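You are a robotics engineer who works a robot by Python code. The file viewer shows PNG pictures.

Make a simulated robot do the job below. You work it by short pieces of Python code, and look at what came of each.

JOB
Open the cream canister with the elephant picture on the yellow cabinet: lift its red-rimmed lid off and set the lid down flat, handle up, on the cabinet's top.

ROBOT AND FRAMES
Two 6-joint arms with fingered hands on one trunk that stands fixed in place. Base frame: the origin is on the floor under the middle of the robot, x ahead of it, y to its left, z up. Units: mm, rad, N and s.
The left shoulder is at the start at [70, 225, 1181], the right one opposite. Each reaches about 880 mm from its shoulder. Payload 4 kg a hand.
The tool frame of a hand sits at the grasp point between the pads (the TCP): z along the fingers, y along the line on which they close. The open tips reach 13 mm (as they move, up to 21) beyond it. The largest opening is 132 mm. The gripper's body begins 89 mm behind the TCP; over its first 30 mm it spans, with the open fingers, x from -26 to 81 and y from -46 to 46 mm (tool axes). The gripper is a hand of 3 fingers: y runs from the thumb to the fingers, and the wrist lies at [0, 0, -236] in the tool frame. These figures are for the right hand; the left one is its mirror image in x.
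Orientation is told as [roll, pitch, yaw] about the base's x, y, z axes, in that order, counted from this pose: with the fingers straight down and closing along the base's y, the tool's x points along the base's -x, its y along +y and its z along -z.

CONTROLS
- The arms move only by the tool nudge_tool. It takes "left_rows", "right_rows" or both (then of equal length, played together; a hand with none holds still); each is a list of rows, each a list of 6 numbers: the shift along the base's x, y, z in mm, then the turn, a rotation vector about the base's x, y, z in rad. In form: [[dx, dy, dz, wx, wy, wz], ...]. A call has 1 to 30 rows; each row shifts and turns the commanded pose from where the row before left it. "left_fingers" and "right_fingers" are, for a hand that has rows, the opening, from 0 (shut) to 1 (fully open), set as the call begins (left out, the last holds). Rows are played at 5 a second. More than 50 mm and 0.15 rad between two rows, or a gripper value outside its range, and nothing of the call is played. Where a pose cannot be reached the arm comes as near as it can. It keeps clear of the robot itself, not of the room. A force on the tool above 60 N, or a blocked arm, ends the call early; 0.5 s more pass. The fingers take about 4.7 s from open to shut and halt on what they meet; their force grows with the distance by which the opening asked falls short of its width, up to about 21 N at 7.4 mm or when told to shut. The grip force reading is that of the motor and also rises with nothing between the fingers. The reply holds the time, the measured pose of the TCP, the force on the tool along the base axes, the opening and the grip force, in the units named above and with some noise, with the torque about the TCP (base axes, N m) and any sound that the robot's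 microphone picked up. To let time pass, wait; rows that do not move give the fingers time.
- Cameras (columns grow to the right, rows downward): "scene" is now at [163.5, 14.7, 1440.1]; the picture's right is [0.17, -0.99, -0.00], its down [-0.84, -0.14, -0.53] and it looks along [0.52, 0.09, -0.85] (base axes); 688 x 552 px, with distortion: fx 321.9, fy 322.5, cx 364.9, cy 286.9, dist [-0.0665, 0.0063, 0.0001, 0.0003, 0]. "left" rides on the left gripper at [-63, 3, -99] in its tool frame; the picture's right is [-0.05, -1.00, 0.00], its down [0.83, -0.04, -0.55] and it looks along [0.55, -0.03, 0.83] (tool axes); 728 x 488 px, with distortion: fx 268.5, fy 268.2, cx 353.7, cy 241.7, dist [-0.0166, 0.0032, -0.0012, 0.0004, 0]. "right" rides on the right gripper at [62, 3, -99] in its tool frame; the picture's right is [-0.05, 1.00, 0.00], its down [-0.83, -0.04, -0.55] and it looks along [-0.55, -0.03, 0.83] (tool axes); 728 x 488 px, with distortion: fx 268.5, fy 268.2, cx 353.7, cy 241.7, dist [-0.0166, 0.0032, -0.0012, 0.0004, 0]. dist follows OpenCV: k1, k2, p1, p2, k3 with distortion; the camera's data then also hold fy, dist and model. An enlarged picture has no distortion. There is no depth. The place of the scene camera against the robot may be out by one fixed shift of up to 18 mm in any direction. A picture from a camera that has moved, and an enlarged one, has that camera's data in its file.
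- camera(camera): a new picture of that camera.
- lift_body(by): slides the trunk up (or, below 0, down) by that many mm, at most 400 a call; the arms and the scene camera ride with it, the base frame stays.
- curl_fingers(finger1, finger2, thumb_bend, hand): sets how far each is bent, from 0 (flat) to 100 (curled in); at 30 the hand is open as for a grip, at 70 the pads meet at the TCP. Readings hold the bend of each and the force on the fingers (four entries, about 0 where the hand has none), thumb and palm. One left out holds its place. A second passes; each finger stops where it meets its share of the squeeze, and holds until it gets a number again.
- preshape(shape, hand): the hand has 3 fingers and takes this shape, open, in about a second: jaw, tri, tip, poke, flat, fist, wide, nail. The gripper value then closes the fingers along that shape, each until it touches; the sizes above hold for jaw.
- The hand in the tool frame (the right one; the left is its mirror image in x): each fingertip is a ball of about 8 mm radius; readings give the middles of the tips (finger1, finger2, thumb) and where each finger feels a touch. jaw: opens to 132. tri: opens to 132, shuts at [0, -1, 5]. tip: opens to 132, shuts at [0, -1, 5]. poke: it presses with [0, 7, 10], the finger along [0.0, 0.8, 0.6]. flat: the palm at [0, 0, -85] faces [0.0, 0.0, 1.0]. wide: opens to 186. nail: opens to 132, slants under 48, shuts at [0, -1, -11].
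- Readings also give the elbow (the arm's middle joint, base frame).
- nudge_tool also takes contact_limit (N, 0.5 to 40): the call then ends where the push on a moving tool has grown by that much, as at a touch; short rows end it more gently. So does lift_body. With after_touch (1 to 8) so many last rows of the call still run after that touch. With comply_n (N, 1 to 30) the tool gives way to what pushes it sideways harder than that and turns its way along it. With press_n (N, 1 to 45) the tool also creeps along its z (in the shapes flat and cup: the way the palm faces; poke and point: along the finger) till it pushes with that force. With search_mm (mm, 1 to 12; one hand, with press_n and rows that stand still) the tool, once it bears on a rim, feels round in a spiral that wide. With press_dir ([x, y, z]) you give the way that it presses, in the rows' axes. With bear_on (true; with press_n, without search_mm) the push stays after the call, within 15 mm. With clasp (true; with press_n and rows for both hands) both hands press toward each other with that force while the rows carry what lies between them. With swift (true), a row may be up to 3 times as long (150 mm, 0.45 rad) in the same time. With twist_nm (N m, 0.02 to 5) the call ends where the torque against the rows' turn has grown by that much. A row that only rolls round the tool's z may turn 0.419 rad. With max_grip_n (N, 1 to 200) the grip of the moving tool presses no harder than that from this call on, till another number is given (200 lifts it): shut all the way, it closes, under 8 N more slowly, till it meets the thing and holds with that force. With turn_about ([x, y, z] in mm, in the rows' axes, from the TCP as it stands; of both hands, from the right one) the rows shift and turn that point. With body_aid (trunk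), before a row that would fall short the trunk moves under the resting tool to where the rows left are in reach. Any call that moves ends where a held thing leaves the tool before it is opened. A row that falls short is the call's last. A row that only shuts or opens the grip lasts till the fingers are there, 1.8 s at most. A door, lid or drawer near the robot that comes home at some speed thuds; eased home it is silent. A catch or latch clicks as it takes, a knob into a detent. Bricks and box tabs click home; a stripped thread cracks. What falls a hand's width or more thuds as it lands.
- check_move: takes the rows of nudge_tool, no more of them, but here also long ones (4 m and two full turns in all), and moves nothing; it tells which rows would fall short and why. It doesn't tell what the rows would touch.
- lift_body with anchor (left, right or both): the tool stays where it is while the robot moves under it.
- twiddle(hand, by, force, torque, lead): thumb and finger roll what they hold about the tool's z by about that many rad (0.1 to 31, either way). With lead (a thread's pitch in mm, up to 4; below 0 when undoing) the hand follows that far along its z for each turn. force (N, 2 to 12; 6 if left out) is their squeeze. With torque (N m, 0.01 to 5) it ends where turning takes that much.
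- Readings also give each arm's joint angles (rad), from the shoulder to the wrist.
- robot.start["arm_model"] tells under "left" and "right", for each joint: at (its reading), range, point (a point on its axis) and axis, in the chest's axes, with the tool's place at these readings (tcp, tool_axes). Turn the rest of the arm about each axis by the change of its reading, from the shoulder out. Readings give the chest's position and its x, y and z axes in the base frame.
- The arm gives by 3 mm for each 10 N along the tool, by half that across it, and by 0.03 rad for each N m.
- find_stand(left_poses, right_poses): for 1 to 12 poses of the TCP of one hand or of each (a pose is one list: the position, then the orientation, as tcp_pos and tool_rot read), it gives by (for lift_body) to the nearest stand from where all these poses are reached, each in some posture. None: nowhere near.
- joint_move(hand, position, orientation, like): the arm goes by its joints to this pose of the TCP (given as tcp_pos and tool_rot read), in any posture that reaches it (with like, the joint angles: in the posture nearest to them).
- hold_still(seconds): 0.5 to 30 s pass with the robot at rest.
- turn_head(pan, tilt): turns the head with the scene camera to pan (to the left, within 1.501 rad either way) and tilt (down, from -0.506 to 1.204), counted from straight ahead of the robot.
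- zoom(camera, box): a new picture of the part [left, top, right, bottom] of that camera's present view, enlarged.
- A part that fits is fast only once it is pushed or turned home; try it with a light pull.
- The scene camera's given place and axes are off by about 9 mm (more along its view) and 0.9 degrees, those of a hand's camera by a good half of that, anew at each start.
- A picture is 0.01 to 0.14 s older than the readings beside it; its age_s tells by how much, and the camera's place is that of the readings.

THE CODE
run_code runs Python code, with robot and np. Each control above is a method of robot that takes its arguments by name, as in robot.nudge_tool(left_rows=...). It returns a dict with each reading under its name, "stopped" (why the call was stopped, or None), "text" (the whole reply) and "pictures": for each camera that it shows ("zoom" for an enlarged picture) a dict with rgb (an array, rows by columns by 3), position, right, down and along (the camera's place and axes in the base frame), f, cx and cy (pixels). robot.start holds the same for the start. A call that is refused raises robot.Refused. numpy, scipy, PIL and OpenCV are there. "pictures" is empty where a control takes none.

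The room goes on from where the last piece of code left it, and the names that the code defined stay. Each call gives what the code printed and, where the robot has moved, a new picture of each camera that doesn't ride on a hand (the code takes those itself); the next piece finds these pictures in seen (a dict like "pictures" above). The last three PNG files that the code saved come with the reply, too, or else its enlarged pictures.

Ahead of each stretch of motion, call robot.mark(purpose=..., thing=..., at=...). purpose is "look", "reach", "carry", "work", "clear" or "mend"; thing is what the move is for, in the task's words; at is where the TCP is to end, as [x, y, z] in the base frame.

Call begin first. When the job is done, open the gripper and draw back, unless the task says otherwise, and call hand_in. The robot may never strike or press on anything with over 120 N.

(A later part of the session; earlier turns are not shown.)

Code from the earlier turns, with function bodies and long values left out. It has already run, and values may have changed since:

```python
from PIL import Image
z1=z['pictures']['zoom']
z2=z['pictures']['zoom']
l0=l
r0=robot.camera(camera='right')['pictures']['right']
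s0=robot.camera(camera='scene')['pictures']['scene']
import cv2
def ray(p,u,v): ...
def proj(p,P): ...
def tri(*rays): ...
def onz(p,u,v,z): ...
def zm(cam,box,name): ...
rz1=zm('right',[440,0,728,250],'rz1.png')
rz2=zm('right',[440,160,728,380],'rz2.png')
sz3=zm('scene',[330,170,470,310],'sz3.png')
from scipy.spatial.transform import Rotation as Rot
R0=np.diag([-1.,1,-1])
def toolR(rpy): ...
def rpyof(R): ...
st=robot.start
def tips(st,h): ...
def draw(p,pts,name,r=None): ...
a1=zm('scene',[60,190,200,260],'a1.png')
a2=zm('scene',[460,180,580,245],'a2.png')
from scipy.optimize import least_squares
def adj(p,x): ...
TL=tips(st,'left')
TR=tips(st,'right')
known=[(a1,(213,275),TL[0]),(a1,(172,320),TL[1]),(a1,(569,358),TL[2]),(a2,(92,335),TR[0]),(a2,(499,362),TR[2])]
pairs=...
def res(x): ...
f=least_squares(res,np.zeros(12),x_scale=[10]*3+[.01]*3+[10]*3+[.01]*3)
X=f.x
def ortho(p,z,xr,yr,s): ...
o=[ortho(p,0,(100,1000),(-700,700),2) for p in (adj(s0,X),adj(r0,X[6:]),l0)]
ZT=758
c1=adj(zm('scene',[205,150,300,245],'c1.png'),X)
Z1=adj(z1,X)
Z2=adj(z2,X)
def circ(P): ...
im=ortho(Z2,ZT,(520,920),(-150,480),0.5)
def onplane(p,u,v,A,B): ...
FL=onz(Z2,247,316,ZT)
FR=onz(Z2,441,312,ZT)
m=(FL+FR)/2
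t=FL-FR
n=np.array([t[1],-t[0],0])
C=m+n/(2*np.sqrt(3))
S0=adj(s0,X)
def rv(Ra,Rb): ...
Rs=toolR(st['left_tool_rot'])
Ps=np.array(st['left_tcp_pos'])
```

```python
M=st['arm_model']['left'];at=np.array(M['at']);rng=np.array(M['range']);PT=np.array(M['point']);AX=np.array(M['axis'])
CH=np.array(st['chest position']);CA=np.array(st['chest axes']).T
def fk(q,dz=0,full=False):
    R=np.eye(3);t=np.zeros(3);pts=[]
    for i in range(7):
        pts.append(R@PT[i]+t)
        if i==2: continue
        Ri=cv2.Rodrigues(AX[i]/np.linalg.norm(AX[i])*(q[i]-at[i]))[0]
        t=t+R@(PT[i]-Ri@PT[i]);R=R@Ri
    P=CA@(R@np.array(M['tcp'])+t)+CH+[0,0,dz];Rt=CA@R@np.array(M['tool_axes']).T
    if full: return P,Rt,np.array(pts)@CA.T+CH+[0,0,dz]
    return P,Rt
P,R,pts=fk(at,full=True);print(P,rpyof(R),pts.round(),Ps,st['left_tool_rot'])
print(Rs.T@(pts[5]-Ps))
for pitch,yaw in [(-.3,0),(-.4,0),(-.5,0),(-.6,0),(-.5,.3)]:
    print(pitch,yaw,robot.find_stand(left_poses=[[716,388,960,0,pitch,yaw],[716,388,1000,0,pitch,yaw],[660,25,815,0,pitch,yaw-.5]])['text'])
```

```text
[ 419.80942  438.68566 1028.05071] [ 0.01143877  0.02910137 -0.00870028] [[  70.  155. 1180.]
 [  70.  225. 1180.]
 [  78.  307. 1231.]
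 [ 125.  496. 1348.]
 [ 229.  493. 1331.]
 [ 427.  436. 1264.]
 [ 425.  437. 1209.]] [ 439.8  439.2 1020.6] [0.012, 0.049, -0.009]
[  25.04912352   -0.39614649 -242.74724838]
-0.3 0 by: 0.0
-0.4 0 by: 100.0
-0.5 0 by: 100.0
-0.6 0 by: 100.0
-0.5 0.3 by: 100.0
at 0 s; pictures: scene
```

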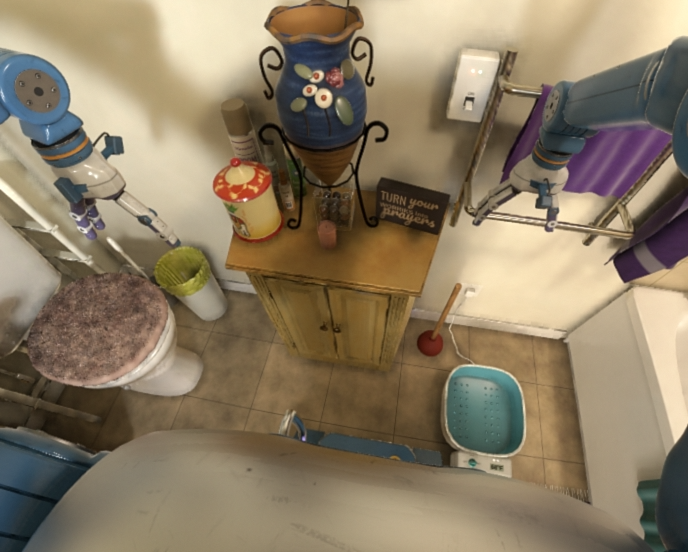

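```python
SAG=Rot.from_rotvec([0,0.0196,0]).as_matrix()
def FK(q,dz=0):
    P,R,pts=fk(q,dz,True);return SAG@P,SAG@R,pts@SAG.T
print(FK(at)[0],rpyof(FK(at)[1]))
idx=[0,1,3,4,5,6]
def ik(P,R,q0,dz=0):
    def full(x):
        q=np.zeros(7);q[idx]=x;return q
    def r(x):
        p,Rr,_=FK(full(x),dz);return np.r_[p-P,300*rv(R,Rr)]
    f=least_squares(r,np.clip(np.array(q0)[idx],rng[idx,0]+1e-3,rng[idx,1]-1e-3),bounds=(rng[idx,0],rng[idx,1]))
    return full(f.x),np.linalg.norm(f.fun)
def ori(tilt,az,flip):
    return Rot.from_euler('z',az).as_matrix()@Rot.from_euler('y',-tilt).as_matrix()@Rot.from_euler('z',flip).as_matrix()@R0
qB=np.array([2.3,.3,0,1,0,-1,-1.57])
for dz in (0,):
  for tilt in (.2,.25,.3,.35,.45):
    for P,az in [((716,388,960),0),((716,388,1000),0),((660,25,815),-.4),((660,25,815),-.7),((660,25,900),-.7)]:
        q,e=ik(np.array(P),ori(tilt,az,np.pi),qB,dz);print(dz,tilt,P,az,q.round(2),round(e,1))
for flip,q7 in((np.pi,-1.57),(0,1.57)):
  for P in [(520,420,1020),(600,400,1020),(660,392,1020)]:
    q0=qB.copy();q0[6]=q7
    q,e=ik(np.array(P),ori(.3,0,flip),q0);print(flip,P,q.round(2),round(e,1))
    for s in np.linspace(0,1,9)[1:-1]:
        p=FK(at+(q-at)*s)[0];d=np.array(P)-Ps;tt=np.clip((p-Ps)@d/(d@d),0,1)
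        print('    ',p.round(),round(np.linalg.norm(p-Ps-tt*d)))
```

```text
[ 439.8772894   438.68566    1019.62551053] [ 0.01126805  0.04870063 -0.00870692]
0 0.2 (716, 388, 960) 0 [ 2.09  0.31  0.    0.93 -0.11 -0.93 -1.8 ] 0.0
0 0.2 (716, 388, 1000) 0 [ 2.15  0.31  0.    0.91 -0.13 -1.01 -1.79] 0.0
0 0.2 (660, 25, 815) -0.4 [ 1.95 -0.39  0.    1.15  0.26 -0.57 -1.8 ] 0.0
0 0.2 (660, 25, 815) -0.7 [ 1.94 -0.36  0.    1.13  0.33 -0.6  -2.18] 0.0
0 0.2 (660, 25, 900) -0.7 [ 2.14 -0.38  0.    1.22  0.4  -0.72 -2.21] 0.0
0 0.25 (716, 388, 960) 0 [ 2.14  0.32  0.    1.02 -0.13 -0.84 -1.8 ] 0.0
0 0.25 (716, 388, 1000) 0 [ 2.2   0.32  0.    1.   -0.14 -0.91 -1.79] 0.0
0 0.25 (660, 25, 815) -0.4 [ 1.98 -0.4   0.    1.22  0.33 -0.48 -1.86] 0.0
0 0.25 (660, 25, 815) -0.7 [ 1.96 -0.35  0.    1.19  0.43 -0.53 -2.27] 0.0
0 0.25 (660, 25, 900) -0.7 [ 2.17 -0.38  0.    1.28  0.49 -0.65 -2.29] 0.0
0 0.3 (716, 388, 960) 0 [ 2.18  0.34  0.    1.1  -0.14 -0.74 -1.79] 0.0
0 0.3 (716, 388, 1000) 0 [ 2.24  0.33  0.    1.09 -0.15 -0.82 -1.78] 0.0
0 0.3 (660, 25, 815) -0.4 [ 2.   -0.4   0.    1.28  0.42 -0.4  -1.94] 0.2
0 0.3 (660, 25, 815) -0.7 [ 1.98 -0.35  0.    1.25  0.55 -0.46 -2.39] 0.0
0 0.3 (660, 25, 900) -0.7 [ 2.19 -0.37  0.    1.34  0.59 -0.59 -2.39] 0.0
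0 0.35 (716, 388, 960) 0 [ 2.21  0.35  0.    1.17 -0.15 -0.65 -1.79] 0.0
0 0.35 (716, 388, 1000) 0 [ 2.28  0.35  0.    1.16 -0.17 -0.73 -1.77] 0.0
0 0.35 (660, 25, 815) -0.4 [ 2.01 -0.4   0.    1.33  0.55 -0.32 -2.07] 2.0
0 0.35 (660, 25, 815) -0.7 [ 1.99 -0.35  0.    1.31  0.7  -0.4  -2.55] 0.0
0 0.35 (660, 25, 900) -0.7 [ 2.21 -0.37  0.    1.39  0.7  -0.53 -2.5 ] 0.0
0 0.45 (716, 388, 960) 0 [ 2.26  0.38  0.    1.3  -0.18 -0.48 -1.79] 0.0
0 0.45 (716, 388, 1000) 0 [ 2.34  0.38  0.    1.3  -0.21 -0.56 -1.76] 0.0
0 0.45 (660, 25, 815) -0.4 [ 2.03 -0.4   0.    1.43  1.07 -0.2  -2.59] 4.8
0 0.45 (660, 25, 815) -0.7 [ 2.01 -0.34  0.    1.4   1.13 -0.32 -2.98] 0.0
0 0.45 (660, 25, 900) -0.7 [ 2.23 -0.36  0.    1.49  1.01 -0.44 -2.81] 0.0
3.141592653589793 (520, 420, 1020) [ 2.97  0.96  0.    1.94 -1.18 -0.9  -1.19] 0.0
     [ 528.  494. 1039.] 76
     [ 606.  506. 1091.] 141
     [ 657.  471. 1145.] 193
     [ 672.  407. 1171.] 215
     [ 652.  345. 1157.] 205
     [ 609.  318. 1109.] 162
     [ 560.  345. 1052.] 91
3.141592653589793 (600, 400, 1020) [ 2.65  0.57  0.    1.66 -0.63 -0.69 -1.49] 0.0
     [ 520.  499. 1036.] 79
     [ 596.  527. 1080.] 136
     [ 658.  512. 1125.] 164
     [ 696.  464. 1151.] 175
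     [ 706.  406. 1143.] 162
     [ 686.  365. 1105.] 126
     [ 647.  361. 1056.] 70
3.141592653589793 (660, 392, 1020) [ 2.46  0.42  0.    1.4  -0.34 -0.73 -1.68] 0.0
     [ 522.  504. 1036.] 83
     [ 601.  540. 1078.] 144
     [ 668.  534. 1124.] 175
     [ 717.  494. 1150.] 175
     [ 740.  437. 1145.] 155
     [ 734.  390. 1109.] 116
     [ 703.  372. 1060.] 62
0 (520, 420, 1020) [ 2.97  0.96  0.    1.93 -1.18 -0.9   1.95] 0.0
     [ 528.  494. 1039.] 76
     [ 606.  506. 1091.] 141
     [ 657.  471. 1145.] 193
     [ 672.  407. 1171.] 215
     [ 652.  345. 1157.] 205
     [ 609.  318. 1109.] 162
     [ 560.  345. 1052.] 91
0 (600, 400, 1020) [ 2.65  0.57  0.    1.66 -0.63 -0.69  1.65] 0.0
     [ 520.  499. 1036.] 79
     [ 596.  527. 1080.] 136
     [ 658.  512. 1125.] 164
     [ 696.  464. 1151.] 175
     [ 706.  406. 1143.] 162
     [ 686.  365. 1105.] 126
     [ 647.  361. 1056.] 70
0 (660, 392, 1020) [ 2.46  0.42  0.    1.4  -0.34 -0.73  1.46] 0.0
     [ 522.  504. 1036.] 83
     [ 601.  540. 1078.] 144
     [ 668.  534. 1124.] 175
     [ 717.  494. 1150.] 175
     [ 740.  437. 1145.] 155
     [ 734.  390. 1109.] 116
     [ 703.  372. 1060.] 62
at 0 s; pictures: none, as the robot has not moved
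```

```python
obs={'scroll':([700,295,1045],22),'vhandle':([761,285,1150],25),'vbody':([792,192,1080],95),'vtop':([792,192,1205],90),'knob':([716,388,957],13),'lid':([716,388,880],75),'spray':([820,412,1005],35)}
hp=np.array([[12,74,5],[-12,74,5],[0,-75,5],[0,70,-40],[0,-70,-40],[70,0,-100],[-70,0,-100],[0,40,-100],[0,-40,-100]],float)
def clear(P,R):
    W=P+hp@R.T
    d={k:np.min(np.linalg.norm(W-np.array(c),axis=1))-r-14 for k,(c,r) in obs.items()};d['wall']=890-W[:,0].max()-14
    return d
for P in [(600,400,1020),(620,420,1015),(630,430,1015),(650,440,1015),(600,420,1010)]:
    q,e=ik(np.array(P),ori(.2,0,np.pi),qB)
    ds=[clear(*FK(at+(q-at)*s)[:2]) for s in np.linspace(0,1,41)]
    print(P,q.round(2),{k:round(min(d[k] for d in ds)) for k in ds[0]})
print(rpyof(ori(.2,0,np.pi)))
print(proj(S0,Ps+Rs@[63,0,-99])*2,proj(S0,Ps+Rs@[-63,0,-99])*2)
```

```text
(600, 400, 1020) [ 2.59  0.51  0.    1.56 -0.51 -0.81 -1.58] {'scroll': 3, 'vhandle': 7, 'vbody': 33, 'vtop': 44, 'knob': 77, 'lid': 79, 'spray': 102, 'wall': 121}
(620, 420, 1015) [ 2.51  0.51  0.    1.43 -0.45 -0.84 -1.66] {'scroll': -3, 'vhandle': 14, 'vbody': 40, 'vtop': 59, 'knob': 76, 'lid': 73, 'spray': 91, 'wall': 108}
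(630, 430, 1015) [ 2.47  0.51  0.    1.36 -0.41 -0.87 -1.71] {'scroll': 0, 'vhandle': 21, 'vbody': 45, 'vtop': 66, 'knob': 70, 'lid': 66, 'spray': 88, 'wall': 102}
(650, 440, 1015) [ 2.39  0.49  0.    1.23 -0.34 -0.92 -1.77] {'scroll': 9, 'vhandle': 31, 'vbody': 51, 'vtop': 77, 'knob': 53, 'lid': 55, 'spray': 82, 'wall': 88}
(600, 420, 1010) [ 2.57  0.56  0.    1.53 -0.54 -0.81 -1.6 ] {'scroll': 1, 'vhandle': 17, 'vbody': 43, 'vtop': 59, 'knob': 76, 'lid': 76, 'spray': 100, 'wall': 120}
[0.         0.2        3.14159265]
[[132.26794472 432.45737659]] [[243.32524076 318.18307474]]
at 0 s; pictures: none, as the robot has not moved
```

```python
out=[]
for P in [(560,450,1020),(600,470,1020),(640,470,1020),(680,450,1020),(690,430,1020),(680,470,1020),(660,490,1020),(705,410,1020)]:
  for az,flip,q7 in [(0,np.pi,-1.57),(0,0,1.57),(0.4,np.pi-.4,-1.57),(0.4,-.4,1.57),(0.3,np.pi-.8,-1.57),(0.3,-.8,1.0),(0.3,np.pi,-1.57)]:
    q0=qB.copy();q0[6]=q7
    q,e=ik(np.array(P),ori(.2,az,flip),q0)
    F=[FK(at+(q-at)*s)[:2] for s in np.linspace(0,1,31)]
    ds=[clear(*f) for f in F]
    d=np.array(P)-Ps;dev=max(np.linalg.norm(p-Ps-np.clip((p-Ps)@d/(d@d),0,1)*d) for p,_ in F)
    print(P,az,round(flip,2),q.round(2),round(dev),[round(min(d[k] for d in ds)) for k in ds[0]])
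```

```text
(560, 450, 1020) 0 3.14 [ 2.72  0.74  0.    1.63 -0.77 -0.89 -1.52] 197 [38, 41, 69, 66, 96, 96, 119, 141]
(560, 450, 1020) 0 0 [ 2.72  0.74  0.    1.63 -0.77 -0.89  1.62] 197 [49, 47, 71, 76, 101, 100, 110, 162]
(560, 450, 1020) 0.4 2.74 [ 2.71  0.69  0.    1.66 -0.83 -0.88 -1.44] 197 [31, 33, 61, 59, 93, 93, 118, 140]
(560, 450, 1020) 0.4 -0.4 [ 2.71  0.69  0.    1.66 -0.83 -0.88  1.7 ] 197 [44, 42, 64, 71, 97, 97, 108, 162]
(560, 450, 1020) 0.3 2.34 [ 2.71  0.7   0.    1.65 -0.82 -0.88 -1.96] 197 [41, 35, 63, 60, 98, 98, 116, 142]
(560, 450, 1020) 0.3 -0.8 [ 2.71  0.7   0.    1.65 -0.82 -0.88  1.18] 197 [44, 53, 72, 87, 97, 100, 105, 153]
(560, 450, 1020) 0.3 3.14 [ 2.71  0.7   0.    1.65 -0.82 -0.88 -1.16] 197 [31, 35, 65, 65, 94, 93, 119, 140]
(600, 470, 1020) 0 3.14 [ 2.56  0.65  0.    1.41 -0.57 -0.9  -1.7 ] 180 [33, 44, 74, 84, 85, 83, 106, 118]
(600, 470, 1020) 0 0 [ 2.56  0.65  0.    1.41 -0.57 -0.9   1.45] 180 [32, 50, 76, 92, 96, 89, 100, 140]
(600, 470, 1020) 0.4 2.74 [ 2.56  0.61  0.    1.44 -0.64 -0.89 -1.61] 180 [25, 35, 66, 77, 80, 78, 103, 117]
(600, 470, 1020) 0.4 -0.4 [ 2.56  0.61  0.    1.44 -0.64 -0.89  1.53] 180 [25, 43, 67, 86, 93, 84, 97, 140]
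(600, 470, 1020) 0.3 2.34 [ 2.56  0.62  0.    1.43 -0.63 -0.89 -2.13] 180 [26, 36, 67, 77, 96, 91, 104, 120]
(600, 470, 1020) 0.3 -0.8 [ 2.56  0.62  0.    1.43 -0.63 -0.89  1.01] 180 [31, 61, 79, 104, 103, 97, 89, 129]
(600, 470, 1020) 0.3 3.14 [ 2.56  0.62  0.    1.43 -0.63 -0.89 -1.33] 180 [29, 41, 71, 84, 71, 72, 102, 116]
(640, 470, 1020) 0 3.14 [ 2.41  0.55  0.    1.2  -0.39 -0.95 -1.81] 169 [36, 50, 75, 94, 59, 63, 82, 93]
(640, 470, 1020) 0 0 [ 2.41  0.55  0.    1.2  -0.39 -0.95  1.34] 169 [32, 55, 76, 101, 66, 66, 91, 116]
(640, 470, 1020) 0.4 2.74 [ 2.41  0.52  0.    1.23 -0.47 -0.93 -1.73] 169 [28, 42, 66, 88, 53, 57, 80, 93]
(640, 470, 1020) 0.4 -0.4 [ 2.41  0.52  0.    1.23 -0.47 -0.93  1.41] 169 [25, 48, 68, 95, 62, 60, 87, 116]
(640, 470, 1020) 0.3 2.34 [ 2.42  0.53  0.    1.23 -0.45 -0.93 -2.25] 169 [27, 43, 68, 88, 67, 68, 94, 97]
(640, 470, 1020) 0.3 -0.8 [ 2.41  0.53  0.    1.23 -0.45 -0.93  0.9 ] 169 [33, 67, 82, 114, 74, 73, 76, 104]
(640, 470, 1020) 0.3 3.14 [ 2.41  0.53  0.    1.23 -0.45 -0.93 -1.45] 169 [36, 50, 72, 94, 48, 56, 70, 91]
(680, 450, 1020) 0 3.14 [ 2.27  0.45  0.    1.01 -0.24 -1.02 -1.85] 175 [29, 47, 61, 90, 39, 51, 60, 67]
(680, 450, 1020) 0 0 [ 2.27  0.45  0.    1.01 -0.24 -1.02  1.29] 175 [27, 50, 63, 96, 42, 51, 71, 90]
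(680, 450, 1020) 0.4 2.74 [ 2.27  0.42  0.    1.03 -0.32 -1.   -1.78] 174 [25, 43, 54, 84, 33, 45, 59, 67]
(680, 450, 1020) 0.4 -0.4 [ 2.27  0.42  0.    1.03 -0.32 -1.    1.36] 174 [22, 45, 56, 91, 37, 45, 68, 89]
(680, 450, 1020) 0.3 2.34 [ 2.28  0.43  0.    1.03 -0.3  -1.   -2.29] 174 [23, 42, 55, 85, 47, 51, 73, 73]
(680, 450, 1020) 0.3 -0.8 [ 2.28  0.43  0.    1.03 -0.3  -1.    0.85] 174 [28, 64, 72, 110, 53, 54, 55, 76]
(680, 450, 1020) 0.3 3.14 [ 2.28  0.43  0.    1.03 -0.3  -1.   -1.49] 174 [34, 50, 59, 90, 34, 46, 47, 64]
(690, 430, 1020) 0 3.14 [ 2.25  0.4   0.    0.99 -0.21 -1.02 -1.83] 183 [14, 36, 45, 78, 43, 52, 64, 61]
(690, 430, 1020) 0 0 [ 2.25  0.4   0.    0.99 -0.21 -1.02  1.31] 183 [13, 38, 47, 84, 44, 52, 56, 83]
(690, 430, 1020) 0.4 2.74 [ 2.25  0.37  0.    1.01 -0.29 -1.   -1.76] 182 [12, 32, 38, 72, 37, 47, 62, 60]
(690, 430, 1020) 0.4 -0.4 [ 2.25  0.37  0.    1.01 -0.29 -1.    1.38] 182 [10, 34, 41, 79, 39, 47, 53, 83]
(690, 430, 1020) 0.3 2.34 [ 2.26  0.38  0.    1.01 -0.27 -1.   -2.27] 182 [11, 31, 39, 72, 48, 49, 58, 67]
(690, 430, 1020) 0.3 -0.8 [ 2.26  0.38  0.    1.01 -0.27 -1.    0.87] 182 [13, 52, 57, 99, 52, 51, 40, 69]
(690, 430, 1020) 0.3 3.14 [ 2.26  0.38  0.    1.01 -0.27 -1.   -1.47] 182 [23, 40, 43, 77, 39, 48, 49, 58]
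(680, 470, 1020) 0 3.14 [ 2.24  0.48  0.    0.94 -0.23 -1.05 -1.89] 172 [49, 64, 79, 107, 38, 51, 51, 66]
(680, 470, 1020) 0 0 [ 2.24  0.48  0.    0.94 -0.23 -1.05  1.25] 172 [46, 66, 80, 112, 41, 51, 69, 88]
(680, 470, 1020) 0.4 2.74 [ 2.25  0.45  0.    0.97 -0.32 -1.02 -1.82] 170 [44, 59, 72, 100, 33, 45, 49, 66]
(680, 470, 1020) 0.4 -0.4 [ 2.25  0.45  0.    0.97 -0.32 -1.02  1.32] 171 [41, 61, 73, 106, 36, 45, 68, 88]
(680, 470, 1020) 0.3 2.34 [ 2.25  0.45  0.    0.97 -0.3  -1.02 -2.33] 170 [42, 58, 73, 101, 44, 51, 64, 72]
(680, 470, 1020) 0.3 -0.8 [ 2.25  0.45  0.    0.97 -0.3  -1.02  0.81] 170 [47, 78, 88, 125, 49, 54, 69, 75]
(680, 470, 1020) 0.3 3.14 [ 2.25  0.45  0.    0.97 -0.3  -1.02 -1.53] 170 [53, 67, 78, 106, 34, 46, 39, 63]
(660, 490, 1020) 0 3.14 [ 2.3   0.54  0.    1.02 -0.3  -1.02 -1.89] 168 [59, 74, 93, 116, 52, 58, 61, 79]
(660, 490, 1020) 0 0 [ 2.3   0.54  0.    1.02 -0.3  -1.02  1.25] 168 [57, 76, 94, 121, 55, 59, 77, 101]
(660, 490, 1020) 0.4 2.74 [ 2.31  0.51  0.    1.05 -0.39 -1.   -1.82] 167 [55, 67, 86, 109, 46, 52, 58, 79]
(660, 490, 1020) 0.4 -0.4 [ 2.31  0.51  0.    1.05 -0.39 -1.    1.32] 167 [50, 69, 87, 115, 50, 54, 76, 101]
(660, 490, 1020) 0.3 2.34 [ 2.31  0.52  0.    1.05 -0.37 -1.   -2.34] 167 [53, 67, 87, 109, 54, 60, 71, 84]
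(660, 490, 1020) 0.3 -0.8 [ 2.31  0.52  0.    1.05 -0.37 -1.    0.81] 167 [57, 87, 100, 133, 59, 64, 77, 88]
(660, 490, 1020) 0.3 3.14 [ 2.31  0.52  0.    1.05 -0.37 -1.   -1.54] 167 [63, 74, 92, 116, 46, 54, 49, 76]
(705, 410, 1020) 0 3.14 [ 2.21  0.35  0.    0.93 -0.16 -1.04 -1.81] 199 [5, 25, 28, 66, 52, 55, 50, 51]
(705, 410, 1020) 0 0 [ 2.21  0.35  0.    0.93 -0.16 -1.04  1.33] 199 [4, 29, 31, 72, 52, 56, 41, 72]
(705, 410, 1020) 0.4 2.74 [ 2.21  0.32  0.    0.94 -0.24 -1.03 -1.75] 198 [6, 18, 23, 62, 48, 50, 48, 50]
(705, 410, 1020) 0.4 -0.4 [ 2.21  0.32  0.    0.94 -0.24 -1.03  1.4 ] 198 [4, 25, 26, 69, 48, 51, 38, 71]
(705, 410, 1020) 0.3 2.34 [ 2.21  0.33  0.    0.95 -0.22 -1.03 -2.26] 198 [-1, 20, 25, 62, 50, 50, 41, 57]
(705, 410, 1020) 0.3 -0.8 [ 2.21  0.33  0.    0.95 -0.22 -1.03  0.88] 198 [2, 43, 42, 84, 51, 50, 25, 57]
(705, 410, 1020) 0.3 3.14 [ 2.21  0.33  0.    0.95 -0.22 -1.03 -1.46] 198 [15, 26, 27, 67, 49, 53, 49, 47]
at 0 s; pictures: none, as the robot has not moved
```

```python
v1=zm('scene',[240,0,400,110],'v1.png')
v2=zm('scene',[0,0,300,240],'v2.png')
for u in (0,100,200,300,350):
    print(onplane(S0,u,0,(890,0),(890,100)).round(),onplane(S0,u,0,(680,0),(680,100)).round())
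```

```text
[ 890.  954. 1214.] [ 680.  681. 1272.]
[ 890.  688. 1208.] [ 680.  491. 1268.]
[ 890.  455. 1207.] [ 680.  325. 1268.]
[ 890.  248. 1211.] [ 680.  178. 1271.]
[ 890.  152. 1215.] [ 680.  110. 1274.]
at 0 s; pictures: v1.png, v2.png
```

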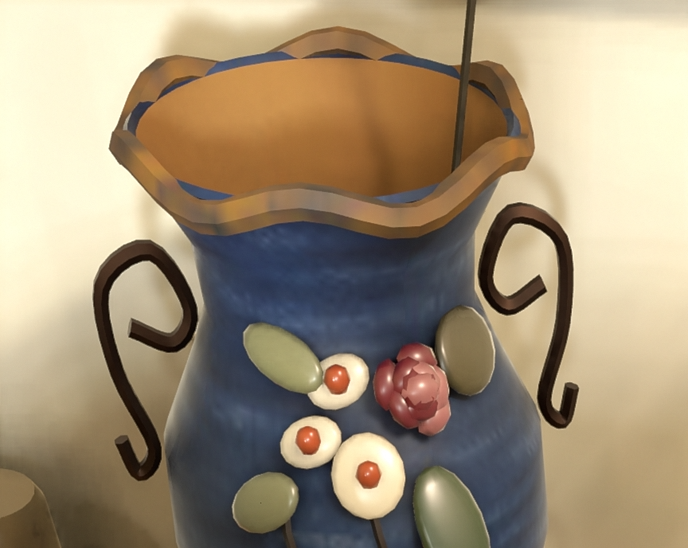

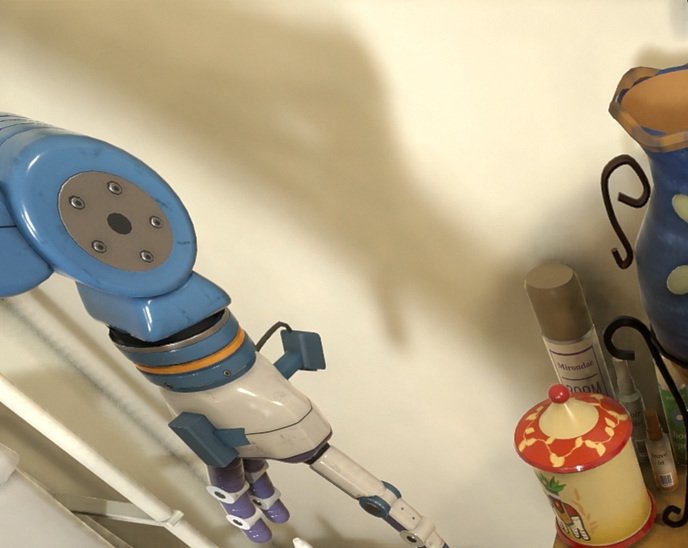

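```python
Pp=np.array([645,488,1020.]);Rg=ori(.2,0,np.pi)
q,e=ik(Pp,Rg,qB);print(q,e)
robot.mark(purpose='reach',thing='red-rimmed lid of the cream canister',at=Pp.tolist())
r=robot.joint_move(hand='left',position=Pp.tolist(),orientation=[0,0.2,float(np.pi)],like=q.tolist())
print(r['text'])
l1=robot.camera(camera='left')['pictures']['left'];Image.fromarray(l1['rgb']).save('l1.png')
print(proj(l1,[716,388,957]))
```

```text
[ 2.369342    0.56883715  0.          1.1194613  -0.3612847  -0.98574998
 -1.85626098] 3.5639840513075003e-13
time: 4.2
left_tcp_pos: [643.8, 487.5, 1020.0]
left_tool_rot: [0.003, 0.199, 3.139]
left_ft_force: [-0.6, 0.8, -0.2]
left_torque: [0.03, 0.02, 0.03]
left_finger_gap: 131.9
left_grasp_force: 0.1
left_shape: jaw
left_bend: [30.0, 30.0, 30.0]
left_finger forces: [0.1, 0.1, 0.1, 0.1, 0.0, 0.0]
left_fingertips: [[-11.9, 74.0, 4.7], [12.2, 74.2, 5.4], [0.0, -75.1, 4.6]]
left_joint angles: [2.365, 0.569, 0.0, 1.117, -0.356, -0.988, -1.862]
left_elbow: [280.6, 401.5, 1353.1]
right_tcp_pos: [658.1, -224.4, 939.1]
right_tool_rot: [0.001, 0.004, 0.0]
right_ft_force: [-0.6, 0.4, 0.2]
right_torque: [-0.02, -0.01, 0.0]
right_finger_gap: 131.9
right_grasp_force: 0.0
right_shape: jaw
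right_bend: [30.0, 30.0, 30.0]
right_finger forces: [0.1, 0.1, 0.1, 0.0, 0.0, 0.1]
right_fingertips: [[12.3, 73.8, 4.4], [-11.8, 73.6, 5.3], [-0.2, -75.1, 4.2]]
right_joint angles: [2.164, 0.0, 0.0, 1.173, 0.0, -0.977, -1.571]
right_elbow: [353.5, -226.8, 1334.2]
trunk travel left (down, up): [-714.0, 126.0]
chest position: [23.2, 0.2, 1179.3]
chest axes: [[0.9998, 0.0, -0.0195], [0.0, 1.0, -0.0001], [0.0195, 0.0001, 0.9998]]
head pan, tilt: [0.169, 0.995]
[[223.92888492 240.36628317]]
at 4 s; pictures: scene, l1.png
```

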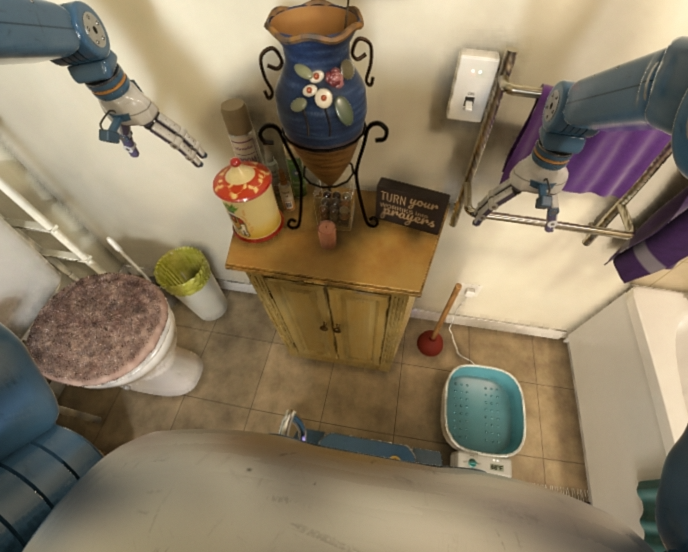

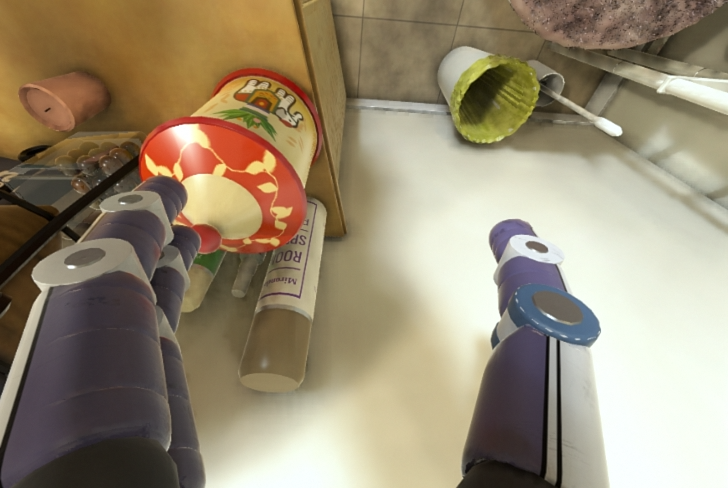

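```python
r1=r
lz1=zm('left',[110,100,350,280],'lz1.png')
lz2=zm('left',[450,190,600,290],'lz2.png')
T1=tips(r1,'left')
sz4=zm('scene',[115,110,280,215],'sz4.png');draw(adj(sz4,X),T1,'sz4.png',8)
Image.open('sz4.png').resize((1376,1096),Image.LANCZOS).save('sz4.png')
Image.open('lz1.png').resize((1456,970),Image.LANCZOS).save('lz1.png')
print(proj(lz1,T1),proj(lz2,T1),lz1['rgb'].shape)
```

```text
[[ 231.71390211  260.14637862]
 [ 275.03558037  385.77232697]
 [1139.70293816  366.93021206]] [[-1295.14973293    32.25349133]
 [-1217.43911942   257.60185987]
 [  333.60492005   223.80279279]] (485, 728, 3)
at 4 s; pictures: lz2.png, sz4.png, lz1.png
```

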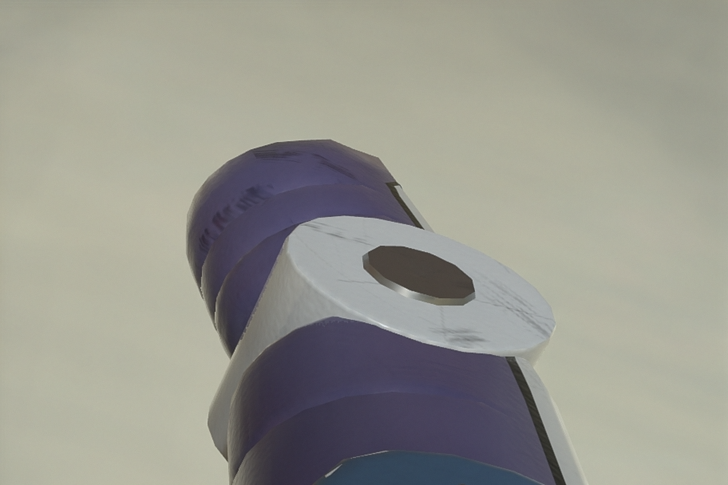

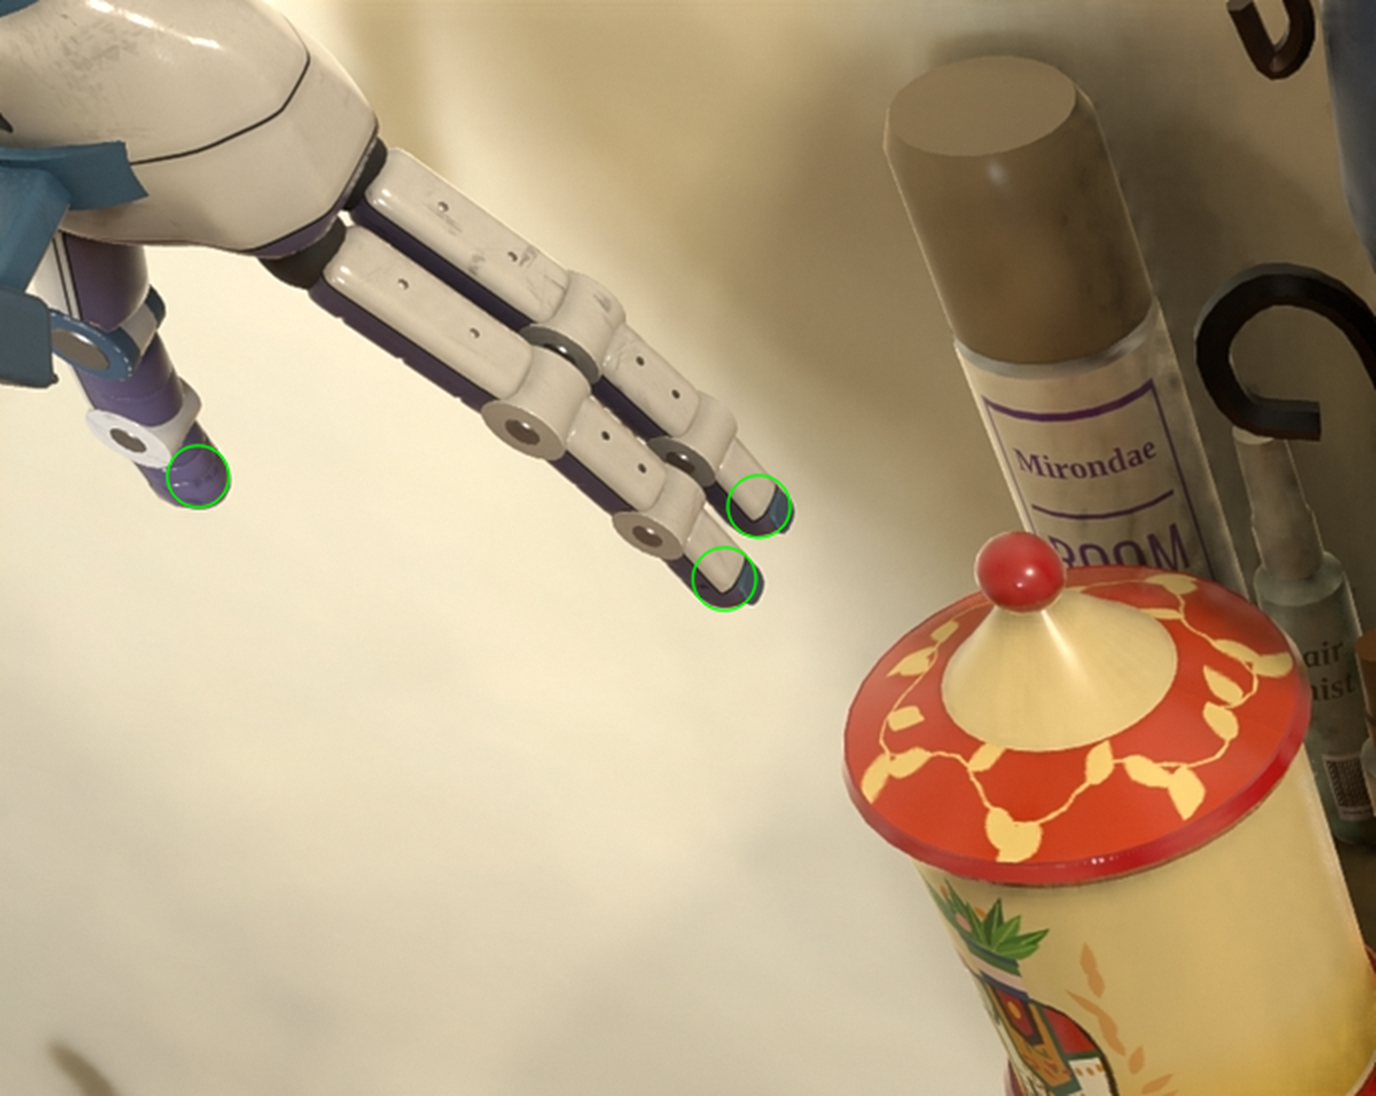

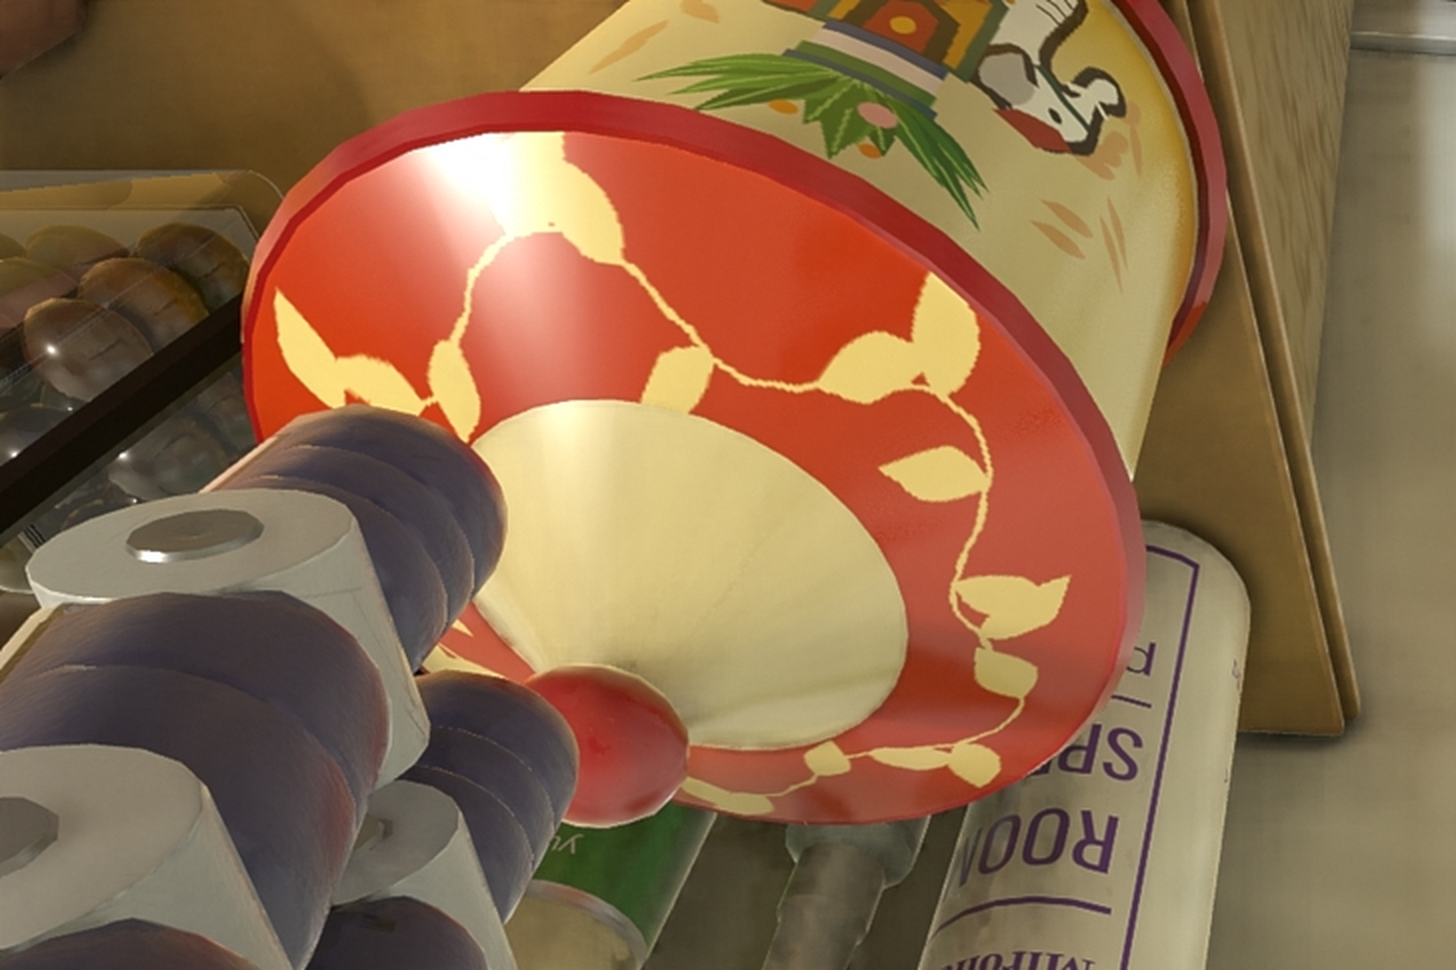

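```python
def adjL(p,y):
    B=np.array([p['right'],p['down'],p['along']]).T
    return adj(p,np.r_[B@y[:3],B@y[3:6]])
h=lambda u,v:((u+.5)/2-.5,(v+.5)/2-.5)
knownS=known+[(sz4,h(197,477),T1[2]),(sz4,h(725,577),T1[0]),(sz4,h(760,505),T1[1])]
knownL=[(lz1,(192,256),T1[0],1),(lz1,(235,381),T1[1],1),(lz2,(291,227),T1[2],1)]
for a,b in [((346,208),(334,216)),((346,514),(338,522)),((346,-98),(328,-88))]:
    knownL.append((l0,proj(l0,[*b,0])[0],np.array([*a,0]),4))
pl=[(sz4,h(1190,819),lz1,h(277,288)),(sz4,h(868,804),lz1,h(931,272)),(sz4,h(969,767),lz1,h(712,358)),(sz4,h(924,719),lz1,h(879,470)),(sz4,h(887,677),lz1,h(1070,576)),(sz4,h(1021,571),lz1,h(603,746)),(sz4,h(982,106),l1,(269,382)),(z1,(624,415),l1,(47,110))]
def res2(x):
    r=[]
    for p,uv,P in knownS:
        o,d=ray(adj(p,x[:6]),*uv); r+=list(np.cross(P-o,d)/1.0)
    for p,uv,P,s in knownL:
        o,d=ray(adjL(p,x[12:]),*uv); r+=list(np.cross(P-o,d)/s)
    for pa,a,pb,b in pairs:
        o1,d1=ray(adj(pa,x[:6]),*a);o2,d2=ray(adj(pb,x[6:12]),*b)
        n=np.cross(d1,d2);n/=np.linalg.norm(n); r.append((o1-o2)@n/2)
    for pa,a,pb,b in pl:
        o1,d1=ray(adj(pa,x[:6]),*a);o2,d2=ray(adjL(pb,x[12:]),*b)
        n=np.cross(d1,d2);n/=np.linalg.norm(n); r.append((o1-o2)@n/1)
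    r+=list(x[:3]/12)+list(x[3:6]/0.012)+list(x[6:9]/3)+list(x[9:12]/0.006)+list(x[12:15]/4)+list(x[15:]/0.007)
    return np.array(r)
f=least_squares(res2,np.r_[X,np.zeros(6)],x_scale=([10]*3+[.01]*3)*3)
np.set_printoptions(suppress=True)
print(f.x.round(4),f.fun.round(1));XS=f.x[:6];YL=f.x[12:]
for pa,a,pb,b in pl: print(tri(ray(adj(pa,XS),*a),ray(adjL(pb,YL),*b)))
Z1=adj(z1,XS)
for z in (752,758,764): print(z,circ([onz(Z1,*uv,z) for uv in [(243,437),(260,458),(300,474),(340,477),(380,468),(420,445),(445,412),(452,385)]])[:2])
```

```text
[ -1.3886  -6.8124 -22.3018  -0.0172   0.0048  -0.0059  -0.8752   0.2282
  -1.1267  -0.0012   0.0021   0.       4.5652   1.2729   0.7457   0.0091
   0.0075  -0.0055] [ 0.4 -0.1  0.2  0.6 -0.5 -0.2 -0.6  0.4 -0.1  0.4 -0.   0.4 -0.3 -0.2
 -0.2 -0.6  0.5  0.  -0.2 -0.  -0.3 -0.3  0.1 -0.3 -0.2 -0.2  0.1 -0.3
  0.2 -0.5  0.8 -0.   0.7 -0.1  0.2 -0.  -0.2 -0.2  0.   0.3  0.9 -0.5
  0.   0.3 -0.3 -0.3  0.   0.1 -0.1 -1.1  0.8  0.3  0.4  0.2 -0.6 -1.1
  0.7 -0.1 -0.6 -1.9 -1.4  0.4 -0.5 -0.3  0.1 -0.4 -0.2  0.3  0.   1.1
  0.3  0.2  1.3  1.1 -0.8]
(array([669.12593613, 332.66508473, 914.00235475]), [0.6, 0.6])
(array([659.5878869 , 427.01509708, 914.34251599]), [0.4, 0.4])
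(array([670.05928299, 396.99059641, 923.40701289]), [0.1, 0.1])
(array([686.44422678, 417.18669109, 924.24878039]), [0.2, 0.2])
(array([709.9995062 , 441.62256306, 916.85575939]), [0.1, 0.1])
(array([710.66135611, 383.81117908, 961.09048299]), [0.3, 0.3])
(array([ 837.73213117,  424.37260272, 1020.20696812]), [0.6, 0.6])
(array([675.38218909, 180.33052693, 823.50243972]), [0.4, 0.4])
752 (array([721.4, 392. ]), np.float64(71.9))
758 (array([716.3, 388.5]), np.float64(71.3))
764 (array([711.3, 385. ]), np.float64(70.6))
at 4 s; pictures: none, as the robot has not moved
```

```python
def brief(r):
    for k in ('stopped','time','left_tcp_pos','left_tool_rot','left_ft_force','left_torque','left_finger_gap','left_grasp_force','left_bend','left_finger forces','left_fingertips','left_joint angles'): print(k,r.get(k))
    print([l for l in r['text'].split('\n') if not l.startswith(('left_tcp','left_tool','left_f','left_torque','left_g','left_b','left_j','left_e','left_sh','right_','chest','head','trunk','time'))])
K=np.array([711,384,961.])
P0=np.array(r1['left_tcp_pos']);P1=K-38*Rg[:,2]
s=np.linspace(0,1,15);s=s*s*(3-2*s)
Cc=np.array([P1[0]-6,P1[1]+8,1020])
path=np.array([(1-t)**2*P0+2*t*(1-t)*Cc+t*t*P1 for t in s])
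rows=np.c_[np.diff(path,axis=0),np.zeros((14,3))].tolist()
print(robot.check_move(left_rows=rows)['text'])
robot.mark(purpose='reach',thing='red-rimmed lid of the cream canister',at=P1.tolist())
r2=robot.nudge_tool(left_rows=rows,left_fingers=0.37);brief(r2)
l2=robot.camera(camera='left')['pictures']['left'];Image.fromarray(l2['rgb']).save('l2.png')
T2=tips(r2,'left')
lz3=zm('left',[230,150,470,330],'lz3.png');draw(adjL(lz3,YL),list(T2)+[K],'lz3.png',8)
sz5=zm('scene',[180,100,290,200],'sz5.png');draw(adj(sz5,XS),list(T2)+[K],'sz5.png',8)
```

```text
every row is in reach
left fingertips at the last pose, as now bent (base frame): [[694.0, 310.0, 991.0], [717.0, 310.0, 996.0], [705.0, 459.0, 994.0]]
stopped None
time 7.4
left_tcp_pos [704.3, 384.4, 998.3]
left_tool_rot [0.003, 0.198, -3.141]
left_ft_force [-1.0, 0.2, -0.3]
left_torque [0.01, -0.02, 0.0]
left_finger_gap 48.3
left_grasp_force 0.1
left_bend [56.0, 56.0, 55.0]
left_finger forces [0.0, 0.0, 0.0, 0.0, 0.0, 0.0]
left_fingertips [[-12.0, 32.4, 4.9], [12.3, 32.1, 4.9], [-0.4, -32.5, 4.2]]
left_joint angles [2.201, 0.312, 0.0, 1.009, -0.148, -0.965, -1.773]
["left joints allow a turn about the tool's z of: [1.222, -4.712]"]
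at 7 s; pictures: scene, l2.png, lz3.png, sz5.png
```

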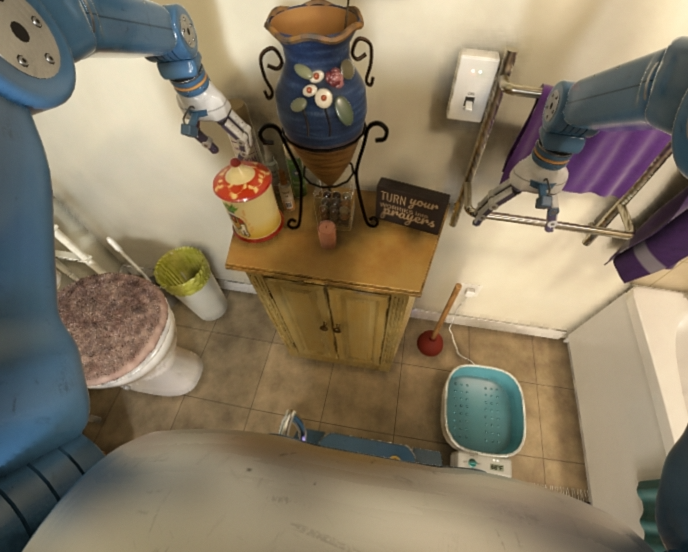

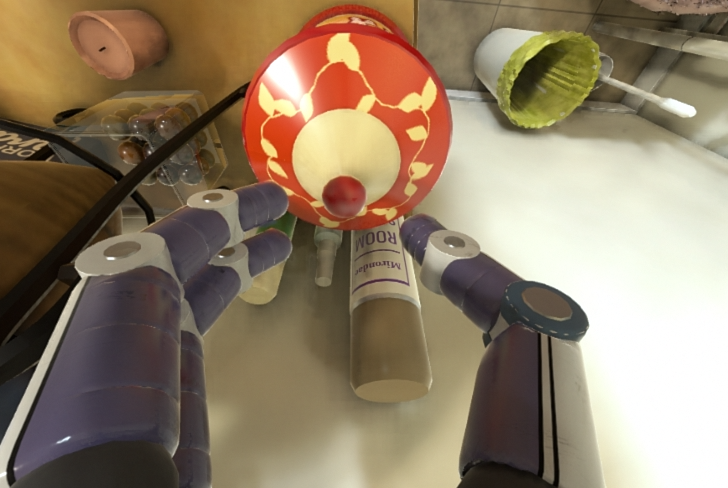

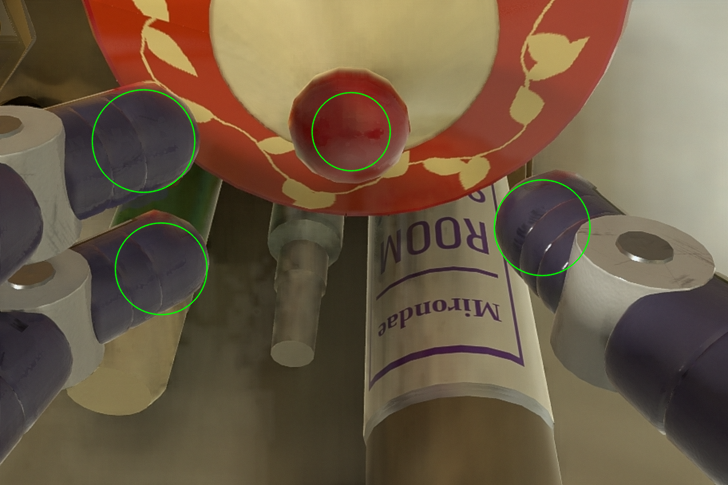

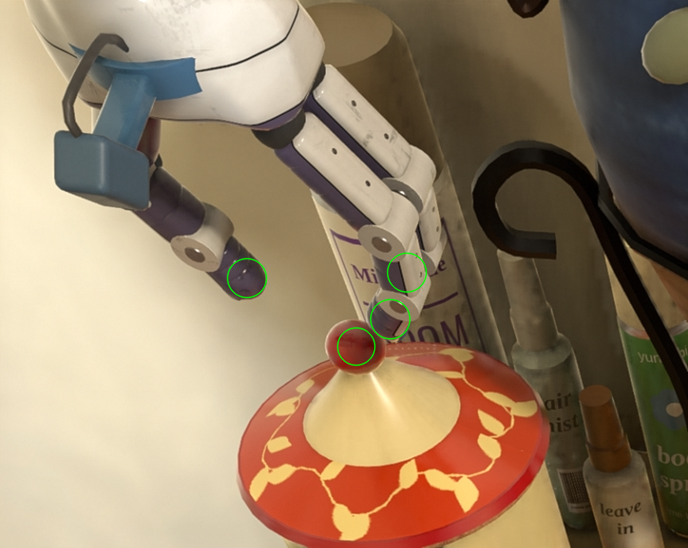

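```python
K,e=tri(ray(adj(sz5,XS),355,346),ray(adjL(lz1,YL),*h(603,746)),ray(adjL(lz3,YL),350,126));print(K,e)
Pg=K-2.5*Rg[:,2]-1.8*Rg[:,1];print(Pg)
def ease(d,n):
    s=np.linspace(0,1,n+1);s=np.diff(s*s*(3-2*s));return np.outer(s,np.r_[d,np.zeros(6-len(d))]).tolist()
robot.mark(purpose='reach',thing='knob of the red-rimmed lid',at=Pg.tolist())
r3=robot.nudge_tool(left_rows=ease(Pg-np.array(r2['left_tcp_pos']),6),contact_limit=5);brief(r3)
if r3['stopped'] is None and np.linalg.norm(np.array(r3['left_tcp_pos'])-Pg)<3:
    r4=robot.nudge_tool(left_rows=[[0]*6],left_fingers=0.0);brief(r4)
l3=robot.camera(camera='left')['pictures']['left'];Image.fromarray(l3['rgb']).save('l3.png')
lz4=zm('left',[230,150,470,330],'lz4.png')
sz6=zm('scene',[190,120,300,250],'sz6.png')
```

```text
[710.08624535 383.90437216 961.25821192] [0.4, 0.2, 0.4]
[709.58957202 385.70437216 963.70837837]
stopped None
time 9.3
left_tcp_pos [710.3, 386.3, 963.4]
left_tool_rot [0.007, 0.194, 3.136]
left_ft_force [0.1, -0.1, -0.1]
left_torque [0.02, 0.01, -0.03]
left_finger_gap 48.3
left_grasp_force 0.1
left_bend [56.0, 56.0, 55.0]
left_finger forces [0.0, 0.1, 0.0, 0.0, 0.0, 0.1]
left_fingertips [[-12.0, 32.4, 4.9], [12.3, 32.1, 4.9], [-0.4, -32.5, 4.2]]
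left_joint angles [2.122, 0.312, 0.0, 0.974, -0.122, -0.927, -1.796]
["left joints allow a turn about the tool's z of: [1.047, -4.712]"]
stopped None
time 11.1
left_tcp_pos [710.9, 385.7, 963.5]
left_tool_rot [0.007, 0.196, 3.138]
left_ft_force [-0.6, -0.4, -1.4]
left_torque [0.0, 0.0, 0.01]
left_finger_gap 16.1
left_grasp_force 20.8
left_bend [66.0, 66.0, 65.0]
left_finger forces [9.0, 9.0, 0.0, 0.0, 17.7, 0.1]
left_fingertips [[-11.6, 15.4, 4.6], [10.9, 14.7, 5.2], [0.0, -16.6, 3.1]]
left_joint angles [2.119, 0.312, 0.0, 0.967, -0.12, -0.927, -1.796]
['left_mean force: [-0.21, -0.08, 0.13]', 'left_touch: [[-8.3, 10.7, 4.7], [7.8, 10.3, 4.0], [0.1, -10.2, 4.3]]', "left joints allow a turn about the tool's z of: [1.047, -4.712]"]
at 11 s; pictures: scene, l3.png, lz4.png, sz6.png
```

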